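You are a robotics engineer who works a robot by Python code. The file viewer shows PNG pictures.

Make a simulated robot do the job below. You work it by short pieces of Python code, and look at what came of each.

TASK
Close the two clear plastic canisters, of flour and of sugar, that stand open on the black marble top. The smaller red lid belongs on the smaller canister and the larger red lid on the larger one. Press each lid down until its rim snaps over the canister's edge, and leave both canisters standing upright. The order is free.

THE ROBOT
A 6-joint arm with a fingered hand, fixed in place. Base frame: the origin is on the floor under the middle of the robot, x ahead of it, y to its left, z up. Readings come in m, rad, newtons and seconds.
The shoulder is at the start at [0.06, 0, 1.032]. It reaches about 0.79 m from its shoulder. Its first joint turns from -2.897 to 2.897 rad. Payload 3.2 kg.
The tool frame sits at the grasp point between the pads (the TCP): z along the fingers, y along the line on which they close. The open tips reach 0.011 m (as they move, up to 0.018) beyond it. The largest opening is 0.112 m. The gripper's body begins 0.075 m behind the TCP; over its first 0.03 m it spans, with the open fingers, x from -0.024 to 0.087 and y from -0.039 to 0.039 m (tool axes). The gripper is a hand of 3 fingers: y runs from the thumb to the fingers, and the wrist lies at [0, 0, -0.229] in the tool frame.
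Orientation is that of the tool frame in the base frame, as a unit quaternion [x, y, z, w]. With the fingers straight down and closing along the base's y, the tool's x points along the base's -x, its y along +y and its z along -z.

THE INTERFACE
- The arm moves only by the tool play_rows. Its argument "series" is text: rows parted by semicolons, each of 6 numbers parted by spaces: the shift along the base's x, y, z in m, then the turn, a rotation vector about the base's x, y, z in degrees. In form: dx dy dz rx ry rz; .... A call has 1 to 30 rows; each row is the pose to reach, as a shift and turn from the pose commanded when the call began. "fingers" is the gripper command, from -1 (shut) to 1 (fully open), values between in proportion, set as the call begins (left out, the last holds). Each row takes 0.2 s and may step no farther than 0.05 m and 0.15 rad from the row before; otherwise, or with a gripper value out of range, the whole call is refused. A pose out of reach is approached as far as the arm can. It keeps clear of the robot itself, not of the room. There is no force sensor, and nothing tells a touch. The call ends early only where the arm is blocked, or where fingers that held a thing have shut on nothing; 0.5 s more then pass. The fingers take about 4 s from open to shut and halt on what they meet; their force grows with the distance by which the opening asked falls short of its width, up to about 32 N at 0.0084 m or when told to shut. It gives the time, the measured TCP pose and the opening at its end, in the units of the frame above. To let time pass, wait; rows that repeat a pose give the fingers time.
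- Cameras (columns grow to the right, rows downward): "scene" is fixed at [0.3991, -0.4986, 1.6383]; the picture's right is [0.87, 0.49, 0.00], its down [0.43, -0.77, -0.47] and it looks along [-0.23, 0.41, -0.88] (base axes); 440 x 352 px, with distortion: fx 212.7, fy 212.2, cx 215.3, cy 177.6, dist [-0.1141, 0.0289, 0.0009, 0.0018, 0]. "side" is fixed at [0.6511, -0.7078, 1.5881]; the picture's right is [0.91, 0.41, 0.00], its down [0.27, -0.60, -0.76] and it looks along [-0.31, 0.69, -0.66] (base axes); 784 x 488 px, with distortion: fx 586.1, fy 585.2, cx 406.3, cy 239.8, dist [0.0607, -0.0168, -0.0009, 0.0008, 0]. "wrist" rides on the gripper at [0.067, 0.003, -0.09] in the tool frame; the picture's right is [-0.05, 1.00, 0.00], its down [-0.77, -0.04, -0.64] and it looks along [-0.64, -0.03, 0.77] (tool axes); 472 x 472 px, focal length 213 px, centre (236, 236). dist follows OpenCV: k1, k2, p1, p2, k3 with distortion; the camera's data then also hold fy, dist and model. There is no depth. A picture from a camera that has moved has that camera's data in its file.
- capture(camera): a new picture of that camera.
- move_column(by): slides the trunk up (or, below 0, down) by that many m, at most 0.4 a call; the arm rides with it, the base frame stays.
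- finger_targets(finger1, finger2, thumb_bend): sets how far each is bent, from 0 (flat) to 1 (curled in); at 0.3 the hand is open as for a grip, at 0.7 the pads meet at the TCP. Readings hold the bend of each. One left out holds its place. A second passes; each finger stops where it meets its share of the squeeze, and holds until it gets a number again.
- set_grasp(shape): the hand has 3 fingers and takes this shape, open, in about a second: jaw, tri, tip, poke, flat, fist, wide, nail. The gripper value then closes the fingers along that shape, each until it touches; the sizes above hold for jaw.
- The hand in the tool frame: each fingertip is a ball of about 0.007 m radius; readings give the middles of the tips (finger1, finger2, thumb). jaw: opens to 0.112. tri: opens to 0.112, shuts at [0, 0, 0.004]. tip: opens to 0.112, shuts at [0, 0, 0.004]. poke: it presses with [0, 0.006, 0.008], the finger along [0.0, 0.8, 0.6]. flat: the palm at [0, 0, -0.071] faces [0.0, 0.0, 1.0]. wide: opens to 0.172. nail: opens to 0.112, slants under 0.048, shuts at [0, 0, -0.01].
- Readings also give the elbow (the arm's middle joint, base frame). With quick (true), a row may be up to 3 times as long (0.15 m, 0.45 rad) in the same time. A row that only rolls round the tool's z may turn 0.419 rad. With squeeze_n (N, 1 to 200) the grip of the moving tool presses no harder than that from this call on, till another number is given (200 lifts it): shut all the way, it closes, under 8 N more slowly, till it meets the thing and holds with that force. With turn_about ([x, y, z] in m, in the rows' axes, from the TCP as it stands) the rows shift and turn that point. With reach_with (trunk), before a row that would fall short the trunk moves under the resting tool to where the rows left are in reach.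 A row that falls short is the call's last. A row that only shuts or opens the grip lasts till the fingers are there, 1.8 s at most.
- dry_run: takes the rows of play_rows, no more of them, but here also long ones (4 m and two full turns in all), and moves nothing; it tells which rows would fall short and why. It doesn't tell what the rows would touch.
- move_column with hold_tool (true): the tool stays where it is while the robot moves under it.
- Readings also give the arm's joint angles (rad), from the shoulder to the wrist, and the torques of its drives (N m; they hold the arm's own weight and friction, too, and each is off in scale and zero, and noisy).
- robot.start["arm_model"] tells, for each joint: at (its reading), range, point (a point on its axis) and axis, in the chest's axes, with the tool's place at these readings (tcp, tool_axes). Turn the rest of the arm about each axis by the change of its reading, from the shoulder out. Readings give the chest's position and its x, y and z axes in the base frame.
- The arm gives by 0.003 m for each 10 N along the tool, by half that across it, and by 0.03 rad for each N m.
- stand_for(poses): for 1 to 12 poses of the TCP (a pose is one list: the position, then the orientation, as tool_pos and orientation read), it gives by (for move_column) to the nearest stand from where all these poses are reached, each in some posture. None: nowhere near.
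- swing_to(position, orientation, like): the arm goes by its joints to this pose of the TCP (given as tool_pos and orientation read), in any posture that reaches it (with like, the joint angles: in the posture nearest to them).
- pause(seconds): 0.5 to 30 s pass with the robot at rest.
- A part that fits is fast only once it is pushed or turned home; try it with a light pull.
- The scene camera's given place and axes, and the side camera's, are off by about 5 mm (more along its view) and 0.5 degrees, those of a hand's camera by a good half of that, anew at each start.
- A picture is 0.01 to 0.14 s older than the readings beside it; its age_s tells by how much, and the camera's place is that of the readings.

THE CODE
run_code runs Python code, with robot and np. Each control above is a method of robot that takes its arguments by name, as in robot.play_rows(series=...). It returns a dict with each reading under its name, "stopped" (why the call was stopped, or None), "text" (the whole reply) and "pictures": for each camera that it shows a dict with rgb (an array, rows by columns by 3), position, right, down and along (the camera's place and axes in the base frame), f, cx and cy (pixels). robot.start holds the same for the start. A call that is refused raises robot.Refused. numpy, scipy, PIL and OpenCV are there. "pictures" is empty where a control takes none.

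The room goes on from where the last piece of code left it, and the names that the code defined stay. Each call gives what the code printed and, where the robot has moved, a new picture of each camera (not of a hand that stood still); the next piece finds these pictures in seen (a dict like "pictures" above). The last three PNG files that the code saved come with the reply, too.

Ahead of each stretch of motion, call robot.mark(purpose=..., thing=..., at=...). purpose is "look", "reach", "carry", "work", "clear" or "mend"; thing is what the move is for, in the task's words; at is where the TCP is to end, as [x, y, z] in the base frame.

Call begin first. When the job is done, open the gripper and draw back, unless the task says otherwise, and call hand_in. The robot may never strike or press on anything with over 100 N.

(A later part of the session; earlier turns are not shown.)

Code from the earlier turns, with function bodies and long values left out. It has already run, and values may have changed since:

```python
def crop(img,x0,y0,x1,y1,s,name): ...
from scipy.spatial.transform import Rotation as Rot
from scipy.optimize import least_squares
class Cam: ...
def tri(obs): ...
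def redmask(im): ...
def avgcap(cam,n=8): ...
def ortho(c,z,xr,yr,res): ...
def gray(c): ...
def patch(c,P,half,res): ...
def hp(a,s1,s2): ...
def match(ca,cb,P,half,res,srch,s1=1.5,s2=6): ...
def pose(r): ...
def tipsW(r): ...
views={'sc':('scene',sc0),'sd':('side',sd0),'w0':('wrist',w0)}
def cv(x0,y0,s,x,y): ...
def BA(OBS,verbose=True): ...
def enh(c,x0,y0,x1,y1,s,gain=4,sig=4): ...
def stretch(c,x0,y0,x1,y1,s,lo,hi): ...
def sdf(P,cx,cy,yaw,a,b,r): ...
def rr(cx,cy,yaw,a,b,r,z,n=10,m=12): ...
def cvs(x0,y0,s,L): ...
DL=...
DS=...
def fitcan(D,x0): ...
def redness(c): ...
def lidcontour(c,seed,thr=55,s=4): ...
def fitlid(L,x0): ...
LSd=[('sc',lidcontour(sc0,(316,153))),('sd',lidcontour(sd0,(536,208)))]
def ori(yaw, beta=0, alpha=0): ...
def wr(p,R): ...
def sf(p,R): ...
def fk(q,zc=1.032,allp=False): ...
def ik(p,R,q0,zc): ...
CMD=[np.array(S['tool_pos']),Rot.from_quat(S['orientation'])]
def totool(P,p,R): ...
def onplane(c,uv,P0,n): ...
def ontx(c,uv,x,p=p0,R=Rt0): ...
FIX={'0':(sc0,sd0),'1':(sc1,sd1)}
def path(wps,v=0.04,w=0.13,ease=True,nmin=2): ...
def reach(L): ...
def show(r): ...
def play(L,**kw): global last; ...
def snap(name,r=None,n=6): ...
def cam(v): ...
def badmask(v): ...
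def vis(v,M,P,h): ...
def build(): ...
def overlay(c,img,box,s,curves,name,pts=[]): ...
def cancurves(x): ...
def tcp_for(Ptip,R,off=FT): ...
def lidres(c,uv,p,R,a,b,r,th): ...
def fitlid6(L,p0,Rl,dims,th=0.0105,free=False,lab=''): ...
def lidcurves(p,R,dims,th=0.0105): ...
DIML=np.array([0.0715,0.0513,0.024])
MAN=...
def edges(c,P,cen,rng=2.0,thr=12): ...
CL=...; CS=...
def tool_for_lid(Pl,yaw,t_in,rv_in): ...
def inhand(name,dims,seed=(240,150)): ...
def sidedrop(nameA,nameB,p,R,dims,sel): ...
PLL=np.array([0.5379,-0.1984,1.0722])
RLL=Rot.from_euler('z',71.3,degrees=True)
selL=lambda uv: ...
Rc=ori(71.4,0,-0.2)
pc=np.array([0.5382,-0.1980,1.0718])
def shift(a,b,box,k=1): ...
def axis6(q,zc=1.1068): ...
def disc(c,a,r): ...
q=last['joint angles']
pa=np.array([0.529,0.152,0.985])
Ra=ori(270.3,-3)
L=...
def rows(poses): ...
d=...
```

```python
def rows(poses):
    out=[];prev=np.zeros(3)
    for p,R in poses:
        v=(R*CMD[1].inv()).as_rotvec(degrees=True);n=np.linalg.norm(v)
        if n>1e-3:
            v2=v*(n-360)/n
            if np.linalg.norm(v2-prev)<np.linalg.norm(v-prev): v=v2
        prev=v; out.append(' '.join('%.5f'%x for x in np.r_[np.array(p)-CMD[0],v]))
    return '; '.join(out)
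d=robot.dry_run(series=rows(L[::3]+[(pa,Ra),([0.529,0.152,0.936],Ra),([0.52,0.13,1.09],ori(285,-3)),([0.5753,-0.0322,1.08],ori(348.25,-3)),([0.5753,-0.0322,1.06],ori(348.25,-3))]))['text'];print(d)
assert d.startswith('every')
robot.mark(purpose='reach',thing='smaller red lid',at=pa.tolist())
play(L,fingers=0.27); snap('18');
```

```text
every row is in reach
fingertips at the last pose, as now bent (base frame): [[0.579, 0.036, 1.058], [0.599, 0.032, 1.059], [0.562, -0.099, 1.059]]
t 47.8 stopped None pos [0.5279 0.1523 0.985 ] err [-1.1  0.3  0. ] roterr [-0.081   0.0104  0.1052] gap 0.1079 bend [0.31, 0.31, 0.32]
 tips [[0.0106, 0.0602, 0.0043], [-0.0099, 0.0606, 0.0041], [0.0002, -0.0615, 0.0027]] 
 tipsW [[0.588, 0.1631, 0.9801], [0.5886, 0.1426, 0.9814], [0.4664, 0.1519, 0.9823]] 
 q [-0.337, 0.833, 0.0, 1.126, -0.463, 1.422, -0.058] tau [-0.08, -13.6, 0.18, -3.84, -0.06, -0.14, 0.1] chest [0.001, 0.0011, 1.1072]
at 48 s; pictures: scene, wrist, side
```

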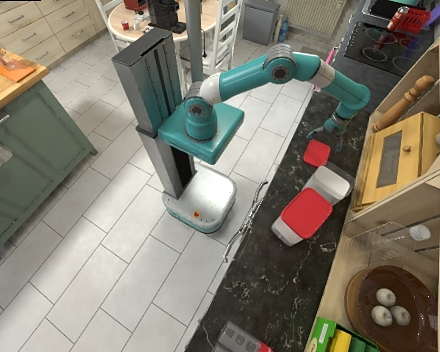

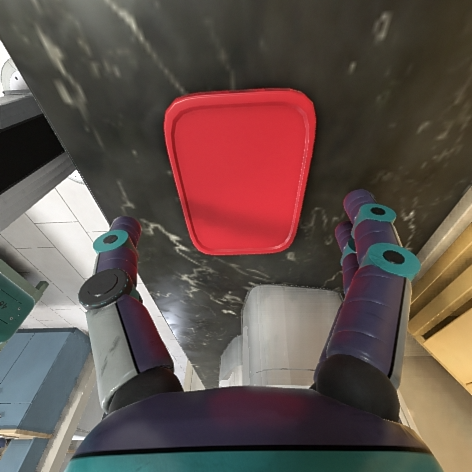

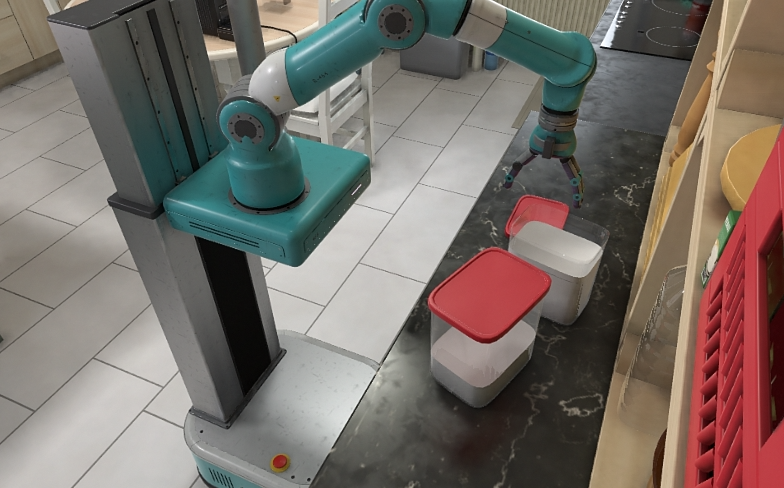

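```python
ALLV=dict(views)
for k in list(views):
    if k not in('sc','sd','w0','w1','w2','w3','w4','w5','w7','w10','w18'): views.pop(k)
O=build(); print(len(O),{v:sum(any(a[0]==v for a in o[1]) for o in O) for v in views})
C,OFF,ZC,PP=BA(O+MAN)
w18=views['w18'][1]
uv=lidcontour(w18,(240,170),thr=50)
LS=fitlid(LSd+[('w18',uv)],[0.529,0.141,1.57,.065,.046,.02,.934])
s=least_squares(lambda x:sdf(C['w18'].onz(uv,ZC+0.0095),*x)*1000,LS[:6],x_scale=.001);print(s.x,np.degrees(s.x[2]))
CL=fitcan(DL,CL);CS=fitcan(DS,CS)
overlay(C['w18'],w18.rgb,(140,70,380,400),4,[rr(*LS)]+cancurves(CS)+[rr(*CS[:3],*CS[11:14],ZC+.002)],'a.png')
overlay(C['sd'],FIX['18'][1].rgb,(485,130,625,280),8,[rr(*LS)],'b.png',tipsW(last));
```

```text
60 {'sc': 50, 'sd': 28, 'w0': 21, 'w1': 33, 'w2': 27, 'w3': 11, 'w4': 4, 'w5': 1, 'w7': 7, 'w10': 5, 'w18': 6}
rms 0.4241693788684578 max 2.927465405156957 zc 0.9249275230727211 0.0007283431490819404
[[-0.0004  0.0002 -0.001   0.006  -0.01   -0.0001]
 [ 0.0008 -0.0007  0.0047 -0.0056 -0.0016 -0.0023]
 [-0.0008 -0.0018  0.0004  0.0045  0.0005 -0.006 ]]
[[0.0009 0.0009 0.0011 0.001  0.0012 0.0014]
 [0.001  0.0009 0.0009 0.0011 0.0013 0.0012]
 [0.0006 0.0006 0.0007 0.001  0.0013 0.0014]]
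[[-0.0001 -0.0001  0.0007 -0.0001  0.0013 -0.0005]
 [ 0.0002  0.0001  0.     -0.0007 -0.0004  0.0004]
 [ 0.0002  0.0001 -0.0002 -0.0003 -0.0006 -0.0023]
 [-0.0006  0.0004  0.0004  0.0011  0.001   0.0007]
 [ 0.0006 -0.0004  0.0002 -0.0007 -0.0017 -0.001 ]
 [-0.0001 -0.0001 -0.0001 -0.      0.0006 -0.0004]
 [-0.0001  0.     -0.0012  0.0022  0.0005  0.0005]
 [ 0.0001 -0.     -0.      0.0002 -0.0006  0.0005]
 [-0.0001 -0.     -0.0002 -0.0006 -0.0001  0.0007]]
lid c [0.5305 0.1388] yaw 90.02992075964524 [0.0652 0.0469 0.0221 0.9331] med 0.2986335459207283
[0.5305 0.1401 1.5697 0.0653 0.0464 0.0228] 89.93492623682859
c [ 0.538  -0.1984] yaw 71.24811573690612 rim [0.07   0.051  0.0267 1.0658] con [0.0669 0.0481 0.0223 0.9703] base [0.0643 0.0465 0.02  ] rms 1.2795108728462528
c [ 0.5874 -0.035 ] yaw -11.71468855627169 rim [0.0613 0.0452 0.02   1.0544] con [0.06   0.0428 0.0207 1.0251] base [0.059  0.0441 0.0256] rms 1.203537775459174
at 48 s; pictures: a.png, b.png
```

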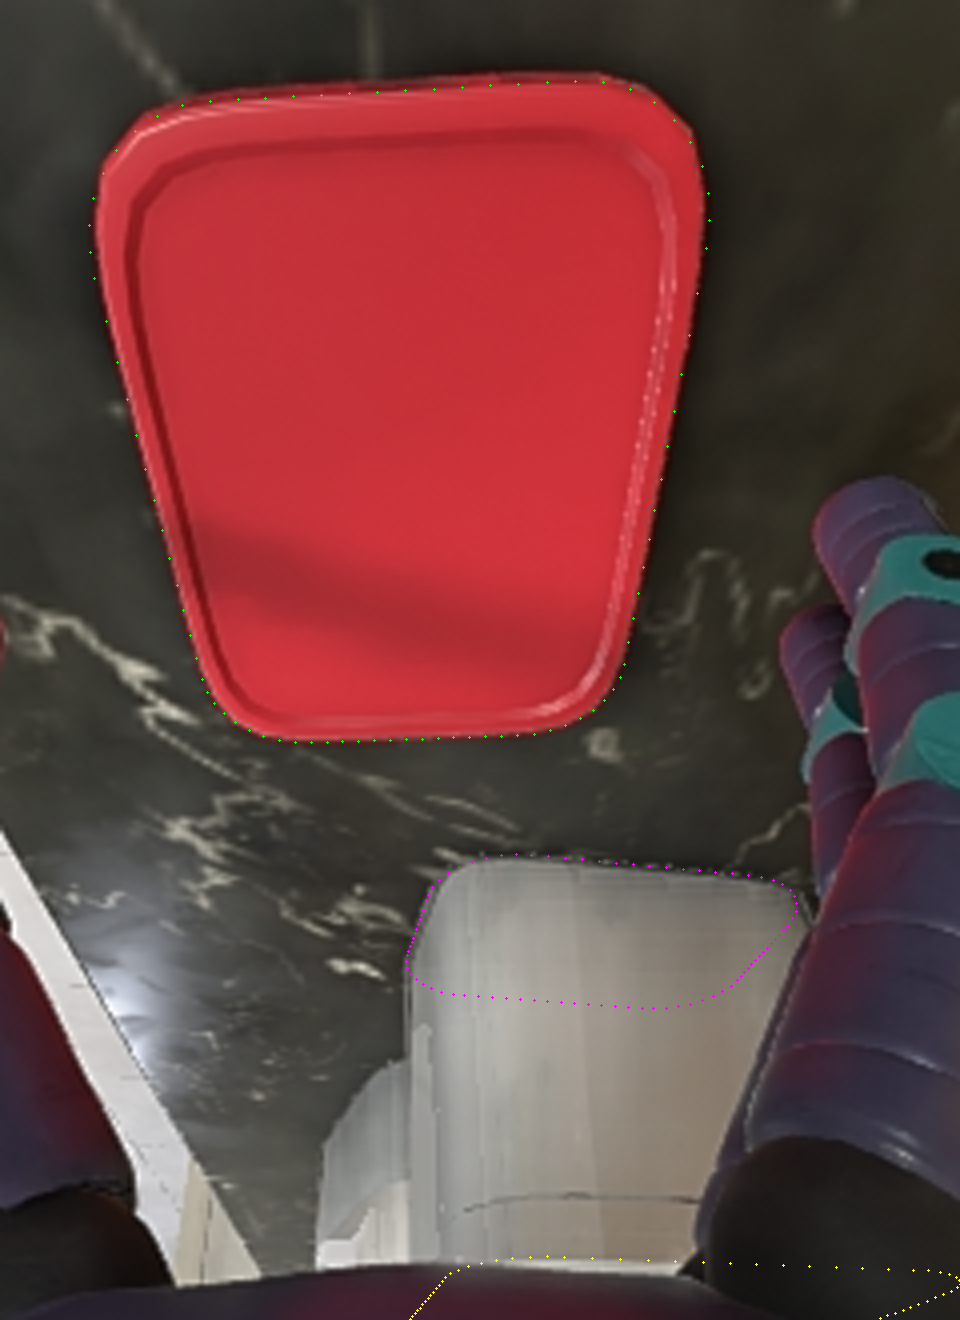

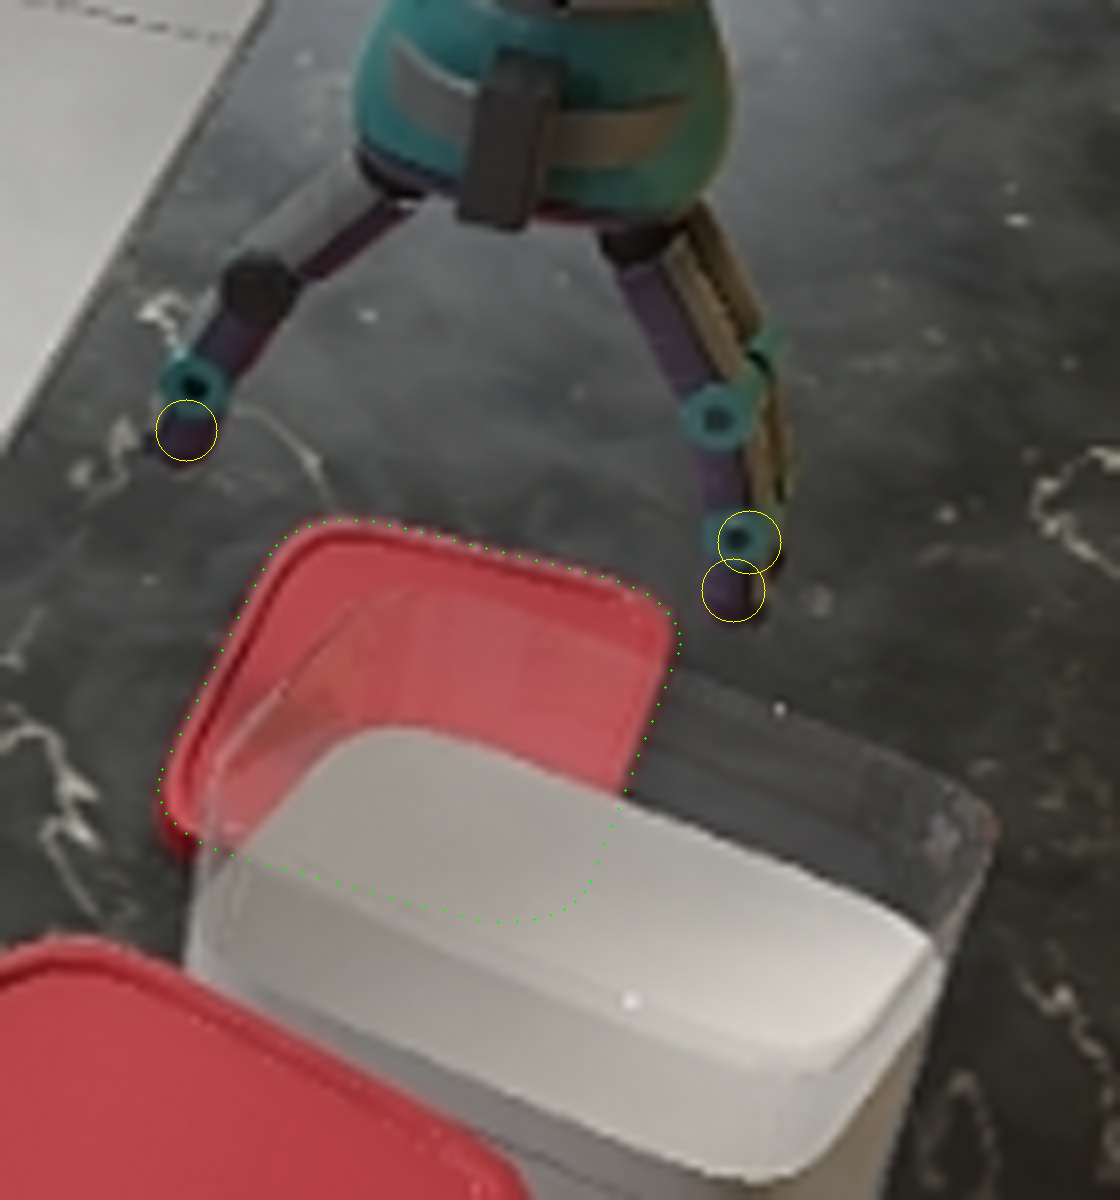

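```python
DIMS=np.array([0.0648,0.0463,0.0222])
Rg=ori(270,-2,-0.4); pg=np.array([0.5312,0.1505,0.9370])
robot.mark(purpose='reach',thing='smaller red lid',at=pg.tolist())
play(path([(pg,Rg)],v=0.02))
play([(pg,Rg)],fingers=-1,squeeze_n=10); snap('19'); inhand('19',DIMS,(240,170))
crop(views['w19'][1].rgb,60,40,440,340,3,'a.png')
```

```text
t 49.3 stopped None pos [0.5318 0.1505 0.9361] err [ 0.6  0.  -0.9] roterr [-0.2694 -0.0835  0.1556] gap 0.1079 bend [0.31, 0.31, 0.32]
 tips [[0.0106, 0.0602, 0.0043], [-0.0099, 0.0606, 0.0041], [0.0002, -0.0615, 0.0027]] 
 tipsW [[0.592, 0.1611, 0.9319], [0.5925, 0.1406, 0.9329], [0.4703, 0.1504, 0.9329]] 
 q [-0.326, 0.892, 0.0, 1.199, -0.389, 1.239, 0.002] tau [-0.52, -12.98, 0.06, -3.6, -0.05, -0.14, 0.1] chest [0.001, 0.001, 1.1072]
t 50.7 stopped None pos [0.5317 0.1507 0.9363] err [ 0.5  0.2 -0.7] roterr [-0.2699 -0.0807  0.3176] gap 0.0905 bend [0.38, 0.38, 0.37]
 tips [[0.01, 0.0506, 0.0036], [-0.0098, 0.0515, 0.0048], [0.0001, -0.0531, 0.0043]] 
 tipsW [[0.5823, 0.1608, 0.9327], [0.5833, 0.141, 0.9323], [0.4786, 0.1503, 0.9316]] 
 q [-0.326, 0.892, 0.0, 1.199, -0.389, 1.241, 0.002] tau [-0.08, -12.82, 0.27, -4.08, -0.1, -0.03, 0.01] chest [0.001, 0.001, 1.1072]
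 lid top c [0.5304 0.138  0.9348] yaw/pitch/roll [-90.1702  -0.1524   0.4225] [] med 0.2
in tool [-0.0127 -0.0014  0.002 ] [-0.0677  2.1139 -0.5014]
at 51 s; pictures: scene, wrist, side, a.png
```

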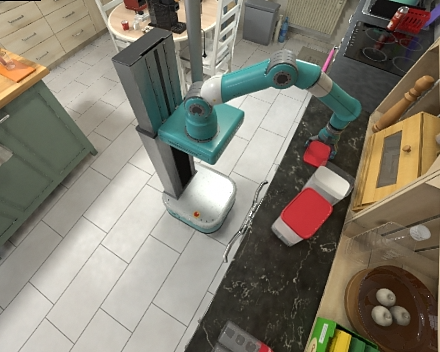

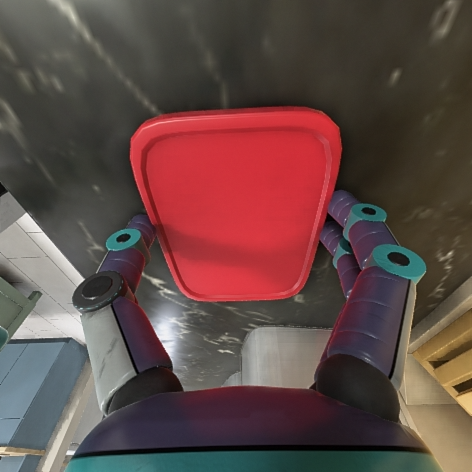

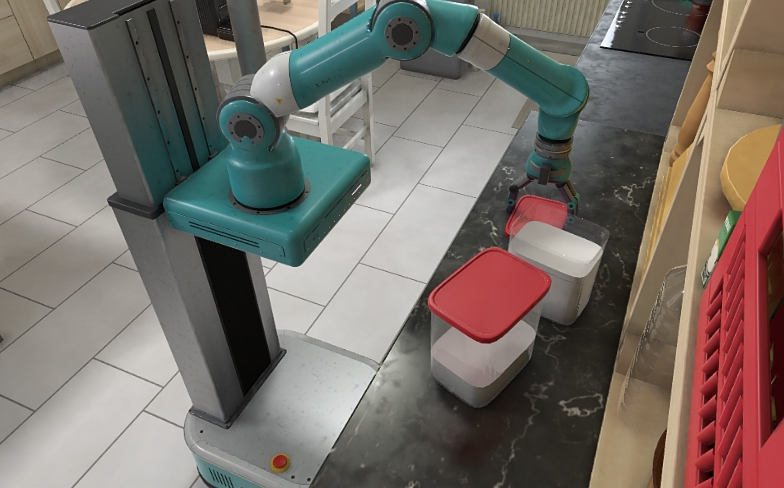

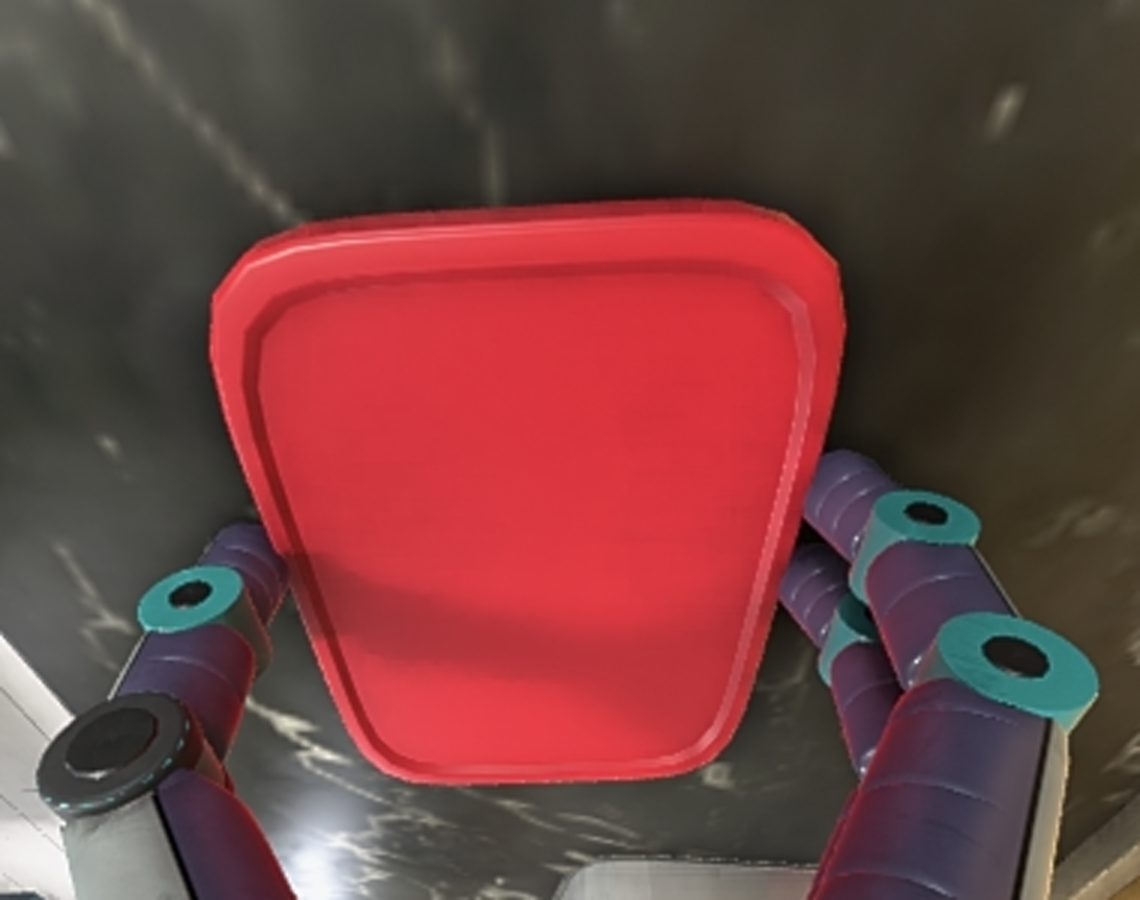

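```python
robot.mark(purpose='carry',thing='smaller red lid',at=[0.545,0.075,1.096])
L=path([([0.531,0.15,0.975],ori(272,-2)),([0.532,0.135,1.07],ori(295,-3)),([0.545,0.075,1.096],ori(318,-4))],v=0.035)
print(len(L),reach(L)); play(L); snap('20'); pl,Rl,t,rv=inhand('20',DIMS,(240,170))
p,R=pose(last);c=cam('w20')
Lq=[(c,lidcontour(c,(240,170),thr=50),1),(cam('sd'),lidcontour(FIX['20'][1],cam('sd').proj(pl+Rl.apply([0.04,0,0]))[0],thr=40),1)]
pl2,Rl2=fitlid6(Lq,pl,Rl,DIMS,free=True);print(totool(pl2,p,R))
overlay(C['sd'],FIX['20'][1].rgb,(485,130,645,290),8,lidcurves(pl,Rl,DIMS,0.007)+[rr(*CS[:7])],'a.png');
```

```text
10 0.5281854840848357
t 53.1 stopped None pos [0.5451 0.0756 1.0969] err [0.1 0.6 0.9] roterr [-0.2146 -0.0916 -0.0949] gap 0.0884 bend [0.39, 0.39, 0.38]
 tips [[0.01, 0.0506, 0.0036], [-0.0098, 0.0515, 0.0048], [0.0004, -0.0531, 0.0034]] 
 tipsW [[0.5718, 0.1196, 1.0925], [0.5871, 0.107, 1.0927], [0.5094, 0.0363, 1.0936]] 
 q [-0.18, 0.707, 0.0, 0.934, -0.602, 1.756, -1.192] tau [-0.48, -11.95, 0.27, -4.36, -0.18, -0.03, 0.12] chest [0.001, 0.001, 1.1072]
 lid top c [0.5548 0.0672 1.0944] yaw/pitch/roll [-42.3086  -1.6802   0.3582] [] med 0.19
in tool [-0.0126  0.0002  0.0034] [ 0.445   2.5311 -0.2262]
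 lid top c [0.554  0.0679 1.0949] yaw/pitch/roll [-42.4176  -2.5992   0.3344] [0.0631 0.046  0.0201 0.0109] med 0.28
[-0.0116  0.0002  0.0029]
at 53 s; pictures: scene, wrist, side, a.png
```

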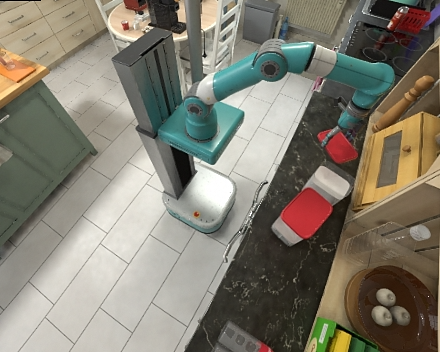

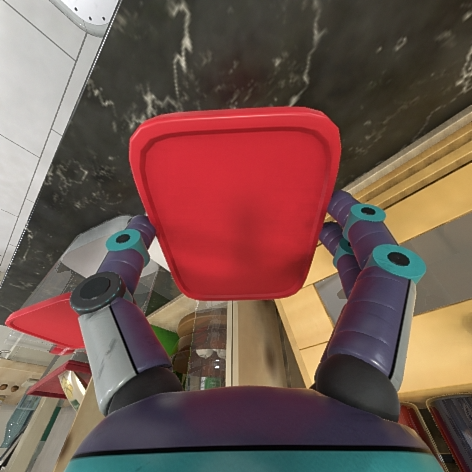

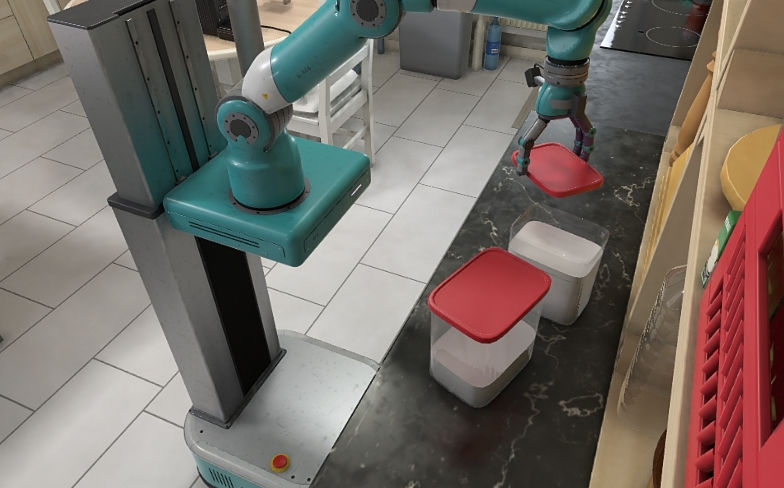

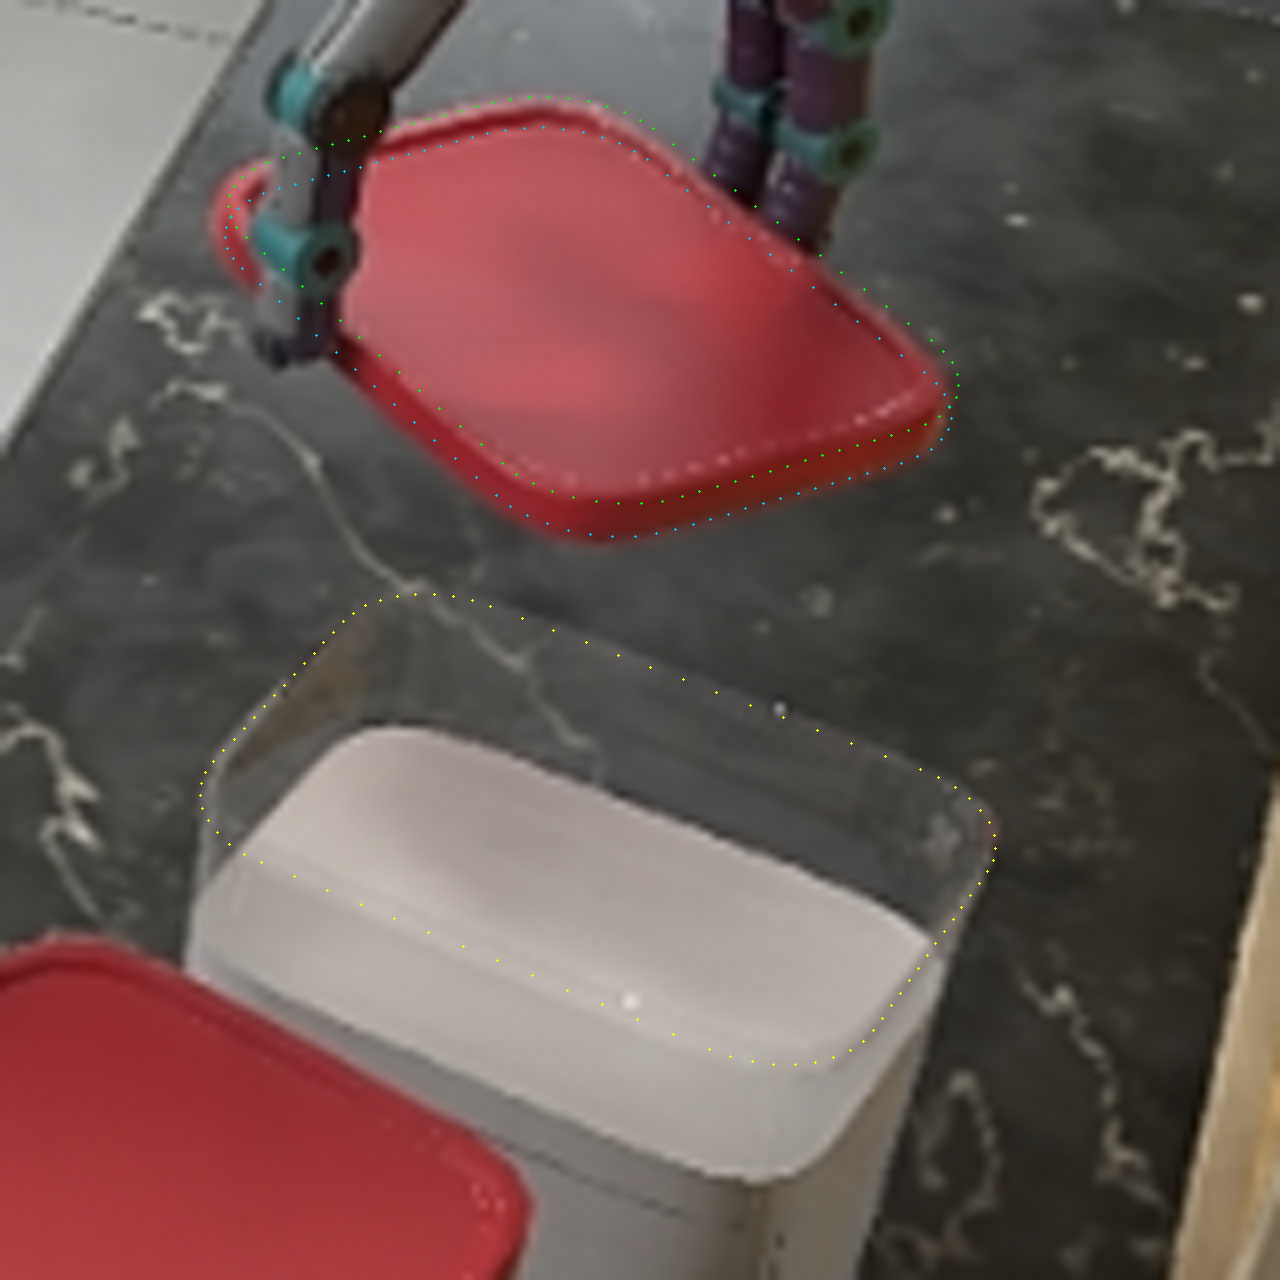

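```python
ph,Rh=tool_for_lid([0.5874,-0.035,1.0705],-11.75,[-0.012,0.0,0.003],[0.3,2.2,-0.3])
robot.mark(purpose='carry',thing='smaller red lid',at=ph.tolist())
L=path([([0.562,0.015,1.096],ori(336,-3.5)),(ph+[-0.002,0.006,0.011],ori(347.5,-2.5)),(ph,Rh)],v=0.028)
print(len(L),reach(L)); play(L); snap('21'); pl,Rl,t,rv=inhand('21',DIMS,(240,170))
def sidefit(name,pl,Rl,dims,th=0.008):
    c=cam('sd'); uv=lidcontour(FIX[name][1],c.proj(pl+Rl.apply([0.04,0,0]))[0],thr=38)
    try: uv=np.vstack([uv,lidcontour(FIX[name][1],c.proj(pl+Rl.apply([-0.052,-0.025,0]))[0],thr=38)])
    except Exception: pass
    uv=uv[np.abs(lidres(c,uv,pl,Rl,*dims,th))<0.005]
    f=lambda x:lidres(c,uv,pl+[x[0],x[1],0],Rot.from_euler('z',x[2]*10)*Rl,dims[0]+x[3],dims[1]+x[4],dims[2],th)*1000
    s=least_squares(f,np.zeros(5),loss='cauchy',x_scale=.001); print('side: centre',pl[:2]+s.x[:2],'dyaw',np.degrees(s.x[2]*10).round(2),'ddim',s.x[3:],len(uv))
sidefit('21',pl,Rl,DIMS)
overlay(C['sd'],FIX['21'][1].rgb,(490,160,630,300),9,lidcurves(pl,Rl,DIMS,0.007)+[rr(*CS[:7])],'a.png');
```

```text
7 0.545107831734903
t 54.9 stopped None pos [ 0.5769 -0.0319  1.0734] err [1.3624 0.6823 0.3627] roterr [ 0.1525 -0.2647  0.0903] gap 0.0884 bend [0.39, 0.39, 0.38]
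 tips [[0.01, 0.0506, 0.0036], [-0.0098, 0.0515, 0.0048], [0.0004, -0.0531, 0.0034]] 
 tipsW [[0.5772, 0.0196, 1.0693], [0.5968, 0.0166, 1.0689], [0.5662, -0.0839, 1.0701]] 
 q [0.058, 0.855, 0.0, 0.745, -0.578, 1.815, -1.997] tau [-0.52, -12.9, 0.19, -4.28, -0.17, -0.03, 0.09] chest [0.0008, 0.0009, 1.1072]
 lid top c [ 0.5872 -0.0362  1.0704] yaw/pitch/roll [-11.8858  -0.0763   1.0578] [] med 0.2
in tool [-0.0108 -0.0022  0.0035] [ 1.15    2.3478 -0.5434]
side: centre [ 0.5861 -0.0357] dyaw -0.75 ddim [ 0.0001 -0.0001] 212
at 55 s; pictures: scene, wrist, side, a.png
```

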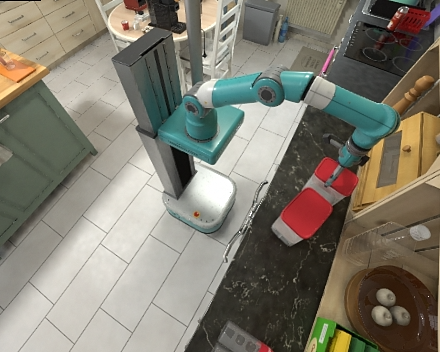

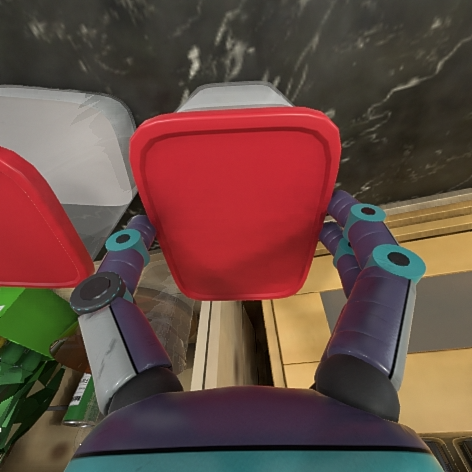

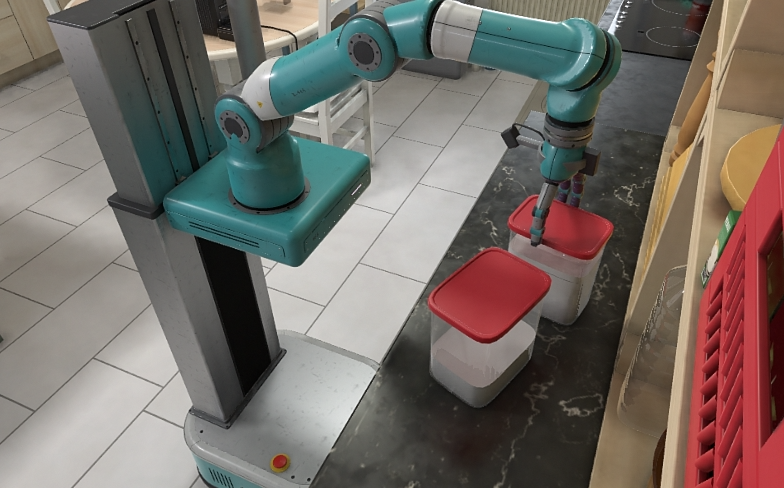

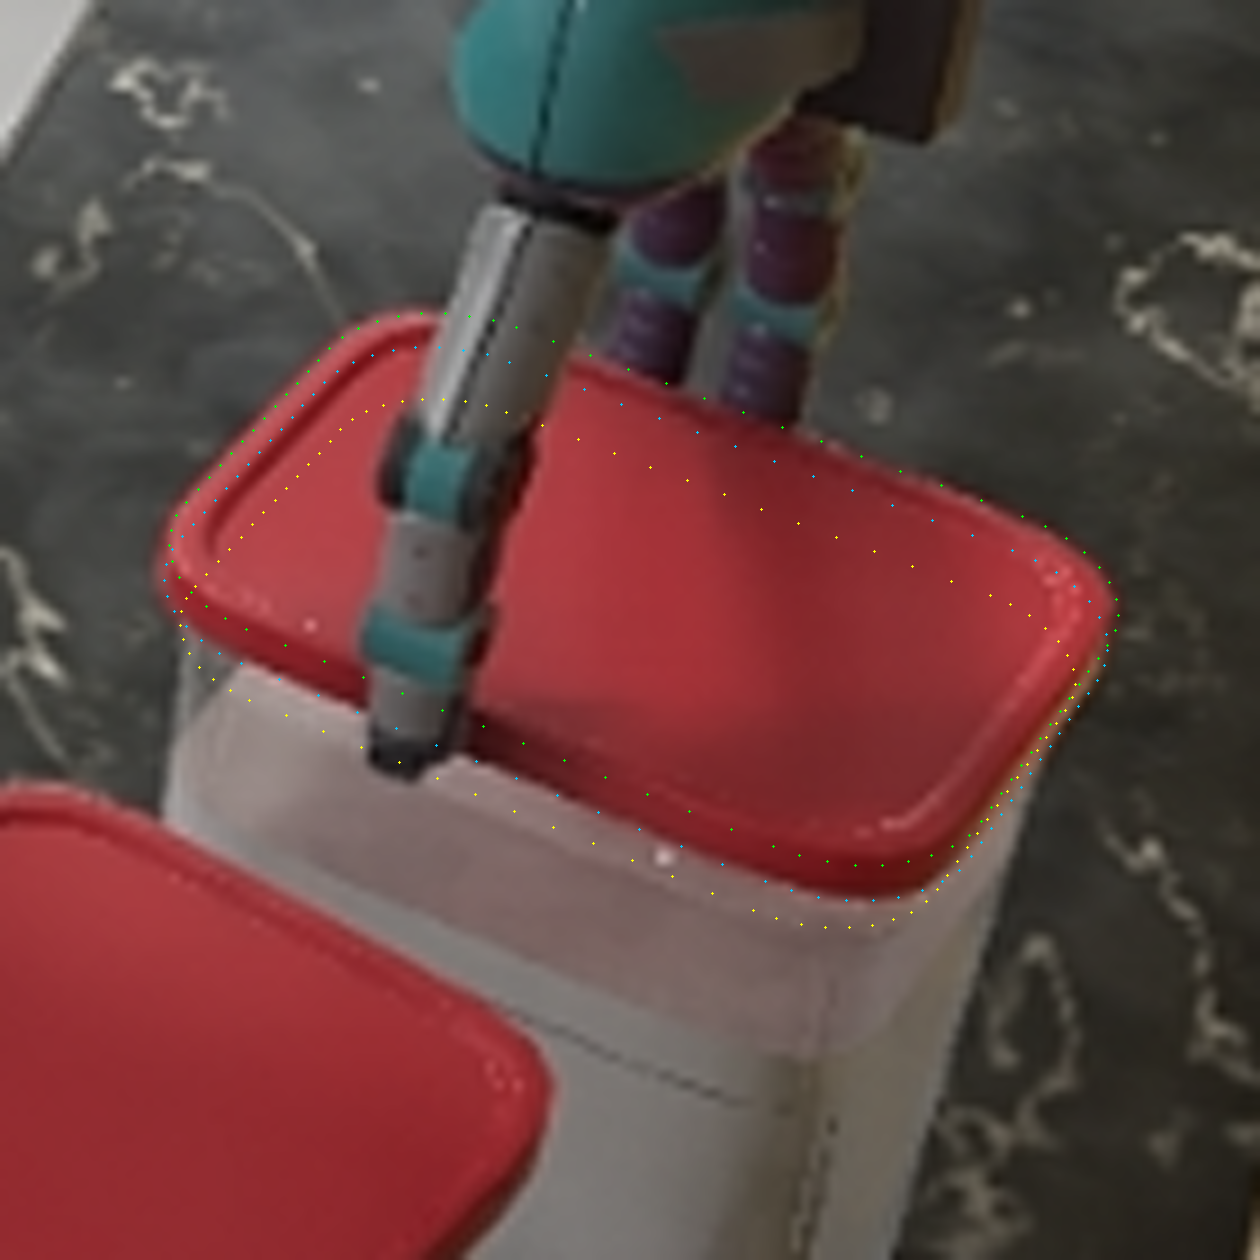

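```python
Rd=Rot.from_euler('z',0.3,degrees=True)*Rh; pd=ph+[0.0009,0.0007,-0.0115]
robot.mark(purpose='carry',thing='smaller red lid',at=pd.tolist())
play([(pd+[0,0,0.0065],Rd),(pd+[0,0,0.0025],Rd),(pd,Rd)]); snap('22')
pl,Rl,t,rv=inhand('22',DIMS,(240,170)); sidefit('22',pl,Rl,DIMS)
overlay(C['sd'],FIX['22'][1].rgb,(490,160,630,300),9,lidcurves(pl,Rl,DIMS,0.007)+[rr(*CS[:7])],'a.png');
```

```text
t 55.8 stopped None pos [ 0.5764 -0.0317  1.0627] err [-0.0376  0.1823  1.1627] roterr [ 0.2608 -0.2739  0.1345] gap 0.0885 bend [0.39, 0.39, 0.38]
 tips [[0.01, 0.0506, 0.0036], [-0.0098, 0.051, 0.0043], [-0.0003, -0.0541, 0.0034]] 
 tipsW [[0.5764, 0.0198, 1.0587], [0.5959, 0.0165, 1.0588], [0.5665, -0.0849, 1.0593]] 
 q [0.056, 0.853, 0.0, 0.787, -0.55, 1.756, -1.976] tau [-0.08, -11.29, 0.22, -2.95, 0.02, -0.01, 0.1] chest [0.0006, 0.001, 1.1073]
 lid top c [ 0.5878 -0.0353  1.0603] yaw/pitch/roll [-11.5496  -0.168    1.2015] [] med 0.2
in tool [-0.0118 -0.0014  0.0029] [ 1.1864  2.2442 -0.5511]
side: centre [ 0.5868 -0.0339] dyaw -0.32 ddim [-0.     -0.0001] 211
at 56 s; pictures: scene, wrist, side, a.png
```

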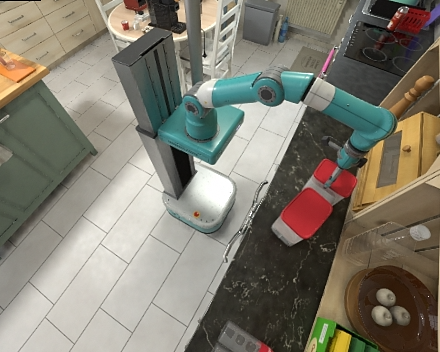

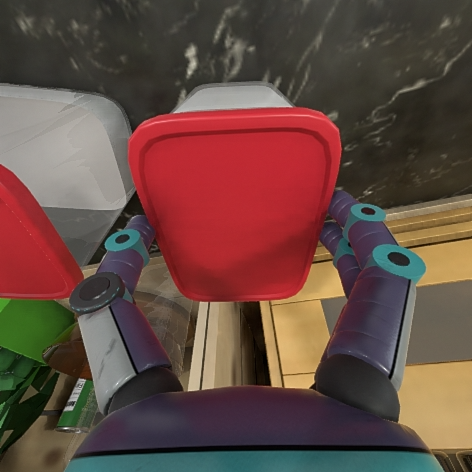

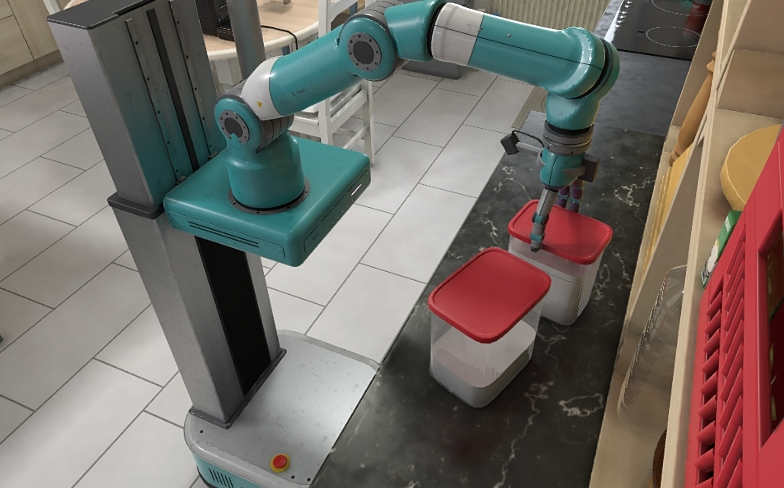

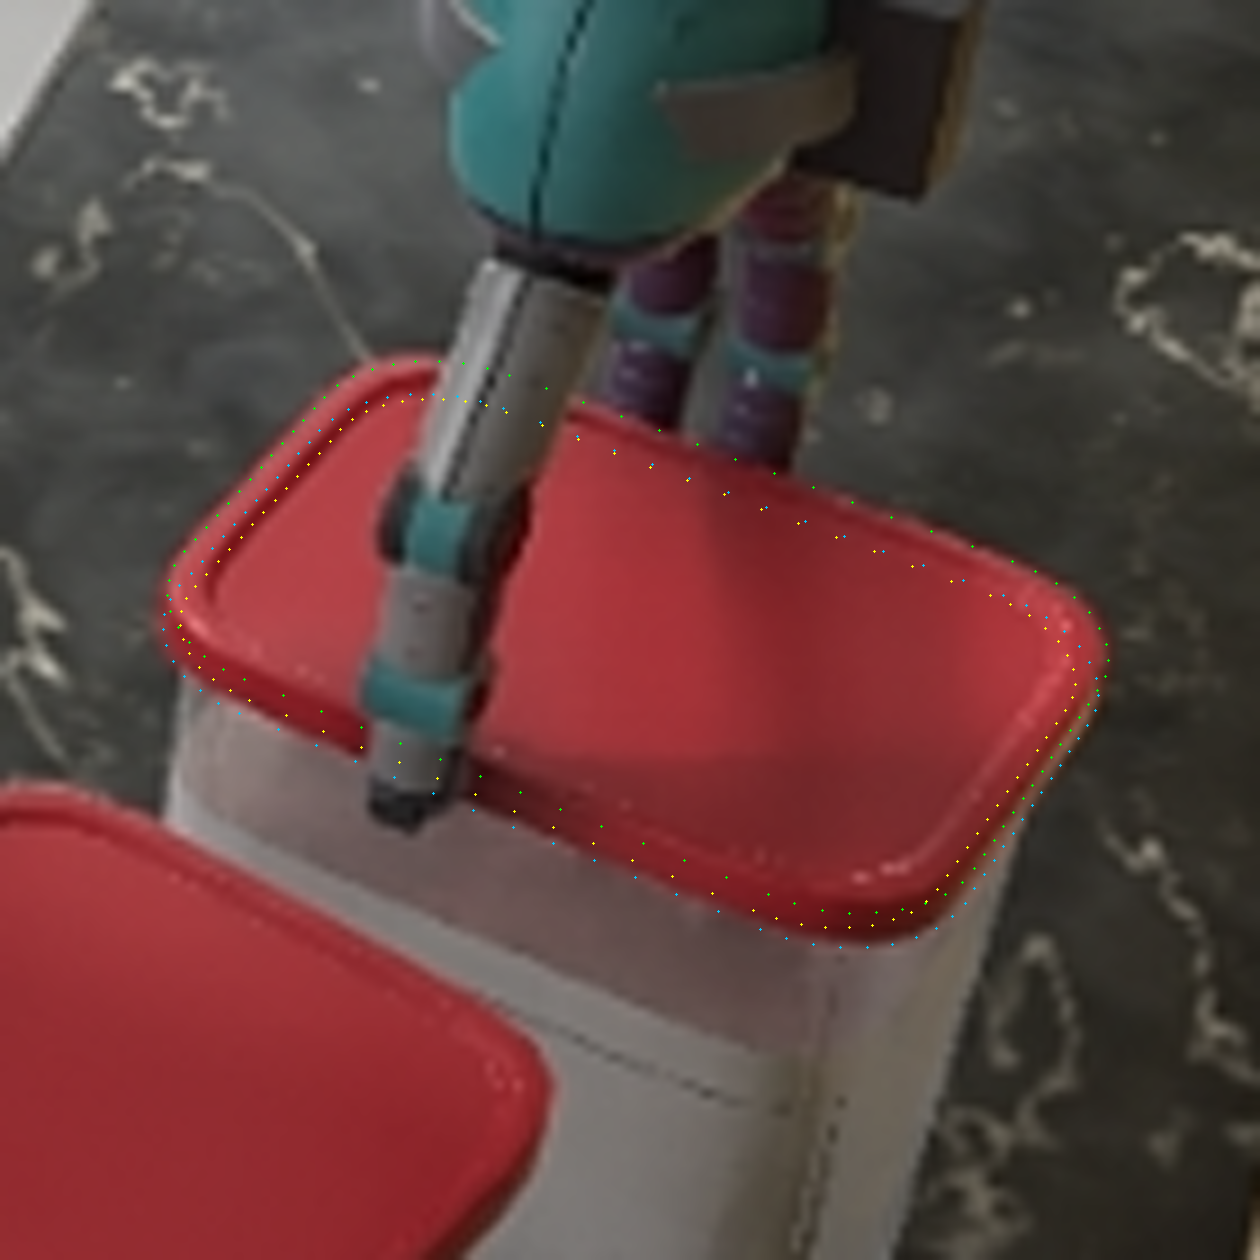

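```python
Rp=ori(348.3,-4); pu=np.array([0.579,-0.0315,1.090])
robot.mark(purpose='clear',thing='smaller red lid',at=pu.tolist())
L=[(pd,Rd),(pd+[0,0,0.007],Rd),(pd+[0.001,0,0.02],ori(348.4,-3)),(pu,Rp)]
print(reach(L)); play(L,fingers=0.3); snap('23'); pl,Rl,t,rv=inhand('23',DIMS,(240,170)); sidefit('23',pl,Rl,DIMS)
PLS=np.array([0.5872,-0.0348,1.0608]);RLS=Rot.from_euler('z',-11.7,degrees=True)
assert np.linalg.norm(pl[:2]-PLS[:2])<0.003
pv=tcp_for([0.5872,-0.0348,1.083],Rp,[0,-0.004,0.0004])
robot.mark(purpose='reach',thing='smaller red lid',at=pv.tolist())
play([(pu+(pv-pu)*s,Rp) for s in np.linspace(0,1,9)[1:]],fingers=-1,squeeze_n=200); snap('24')
crop(FIX['24'][1].rgb,490,150,630,300,8,'a.png')
```

```text
0.546888550430856
t 57.9 stopped None pos [ 0.5786 -0.0298  1.089 ] err [-0.4  1.7 -1. ] roterr [-0.0376  0.0857 -0.1338] gap 0.1108 bend [0.3, 0.3, 0.31]
 tips [[0.0098, 0.0628, 0.0034], [-0.0094, 0.0627, 0.0045], [0.0002, -0.0638, 0.0026]] 
 tipsW [[0.5821, 0.0336, 1.0849], [0.6009, 0.0296, 1.0851], [0.5655, -0.0922, 1.0865]] 
 q [0.054, 0.838, 0.0, 0.719, -0.588, 1.836, -1.998] tau [-0.11, -13.0, 0.24, -4.35, -0.16, 0.0, -0.01] chest [0.0011, 0.001, 1.1072]
 lid top c [ 0.5875 -0.0341  1.0617] yaw/pitch/roll [-11.5378   0.7082   1.4191] [] med 0.2
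in tool [-0.0077 -0.0023  0.0279] [1.481  4.6352 0.2371]
side: centre [ 0.5871 -0.0359] dyaw 0.47 ddim [-0.0005 -0.0001] 440
t 60.0 stopped None pos [ 0.5891 -0.0309  1.0832] err [ 1.1162 -0.0225 -0.199 ] roterr [-0.0416  0.0862 -0.0199] gap 0.0669 bend [0.49, 0.47, 0.44]
 tips [[0.0098, 0.0366, 0.0049], [-0.0099, 0.0392, 0.0052], [-0.0005, -0.0423, 0.0029]] 
 tipsW [[0.5873, 0.0068, 1.0776], [0.6071, 0.0054, 1.0786], [0.5812, -0.0725, 1.0804]] 
 q [0.056, 0.915, 0.0, 0.59, -0.625, 1.909, -2.035] tau [-0.07, -13.69, 0.16, -3.97, -0.02, -0.14, 0.06] chest [0.001, 0.001, 1.1072]
at 62 s; pictures: scene, wrist, side, a.png
```

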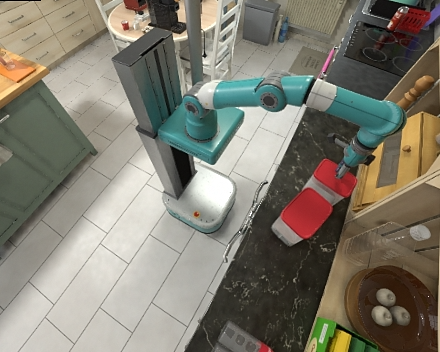

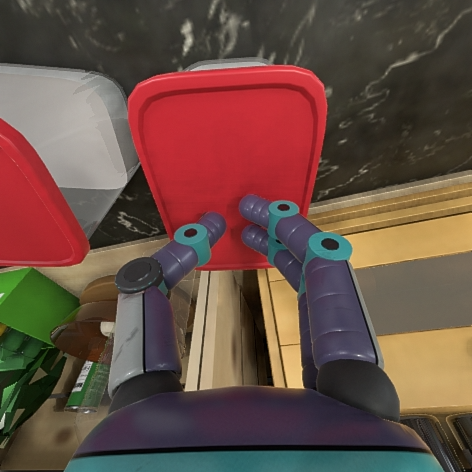

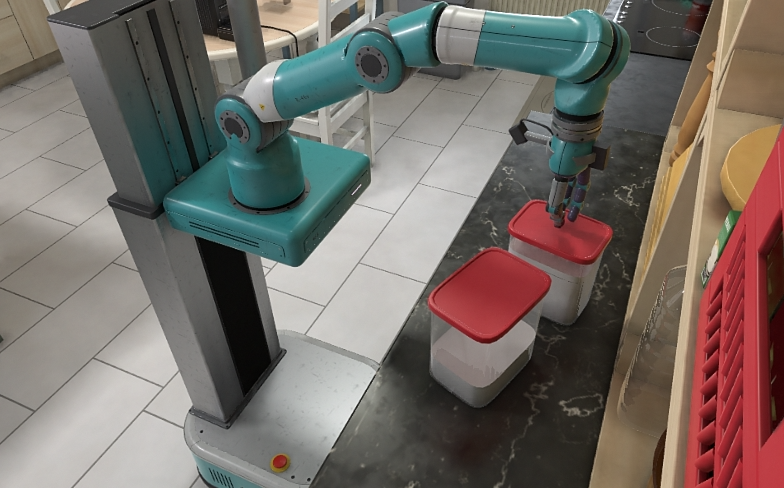

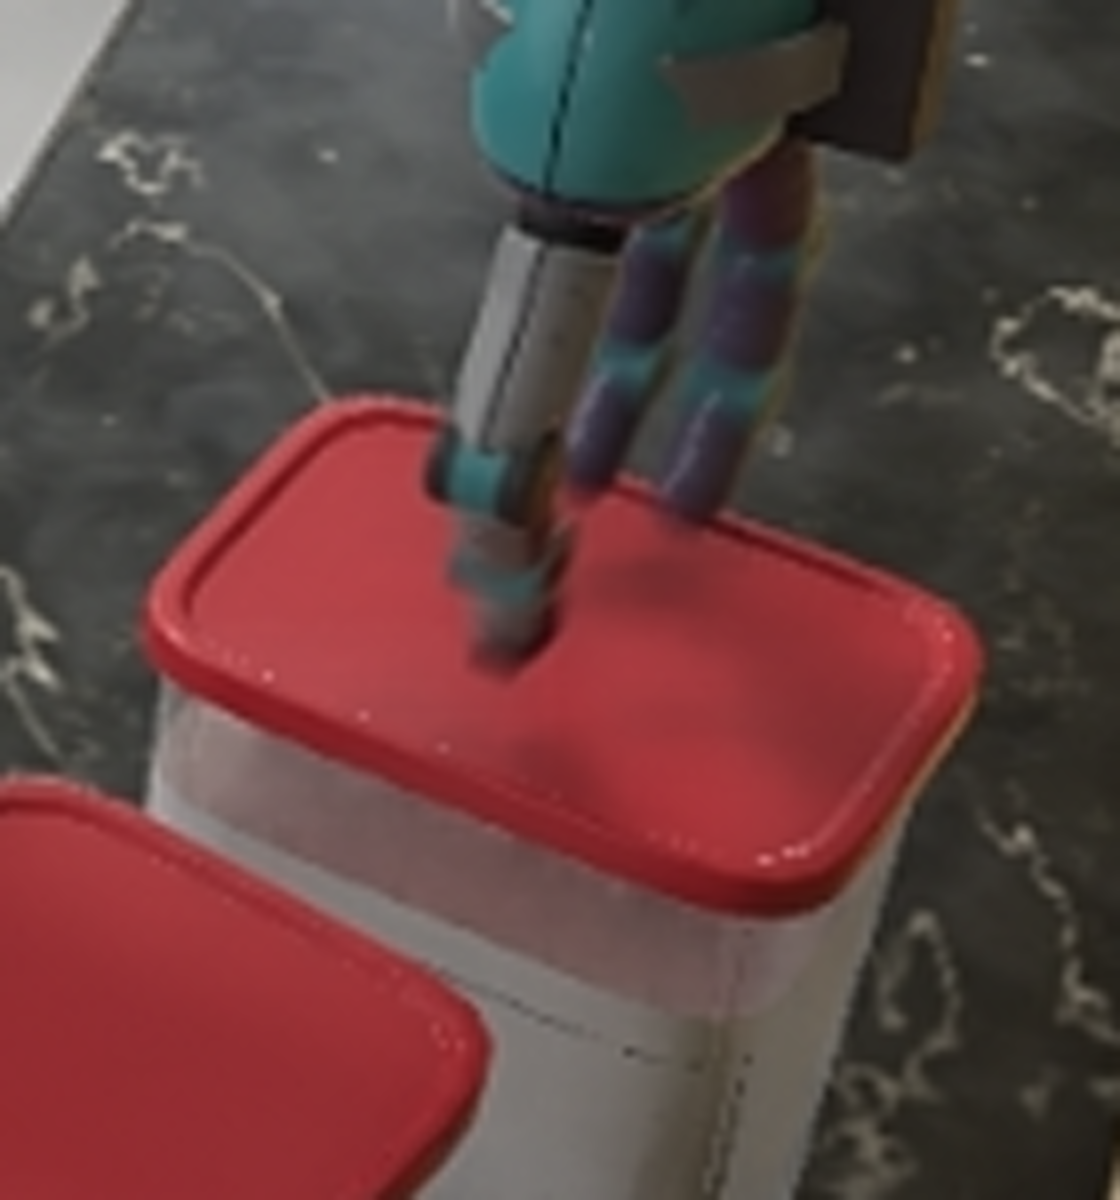

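```python
selS=lambda uv:(uv[:,1]>232+(uv[:,0]-510)*0.30)&(uv[:,0]>545)&(uv[:,0]<590)
Rq=ori(348.3,-2.5); pq=tcp_for([0.5872,-0.0345,1.054],Rq,[0,-0.005,0.0004])
robot.mark(purpose='work',thing='smaller red lid',at=pq.tolist())
play([(pq+[0,0,0.026],ori(348.3,-3.6)),(pq+[0,0,0.023],ori(348.3,-3.2)),(pq+[0,0,0.02],ori(348.3,-2.8))]+[(pq+[0,0,z],Rq) for z in (0.017,0.014,0.011,0.007,0.0035,0)]); snap('25')
sidedrop('24','25',PLS,RLS,DIMS,selS); inhand('25',DIMS,(240,130))
crop(FIX['25'][1].rgb,490,150,630,300,8,'a.png')
```

```text
t 64.4 stopped None pos [ 0.5869 -0.0289  1.0672] err [-1.2969  0.7003 12.8004] roterr [-0.4017 -0.8011 -0.0229] gap 0.0001 bend [0.78, 0.77, 0.86]
 tips [[0.0092, -0.0069, -0.0024], [-0.0106, -0.0055, -0.0009], [-0.0002, 0.0039, -0.0026]] 
 tipsW [[0.5764, -0.0338, 1.0691], [0.5961, -0.0364, 1.0687], [0.5877, -0.0251, 1.0698]] 
 q [0.051, 0.922, 0.0, 0.639, -0.599, 1.847, -2.0] tau [1.18, 5.19, 0.18, 6.44, -0.42, 1.24, 0.09] chest [-0.001, 0.0018, 1.108]
edge dz mm [-0.5 -0.7] drop 0.2
 lid top c [ 0.5876 -0.0341  1.0613] yaw/pitch/roll [-11.5241  -1.1561  -0.0648] [] med 0.23
in tool [-0.0014 -0.005   0.006 ] [0.1736 2.2094 0.1925]
at 64 s; pictures: scene, wrist, side, a.png
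```

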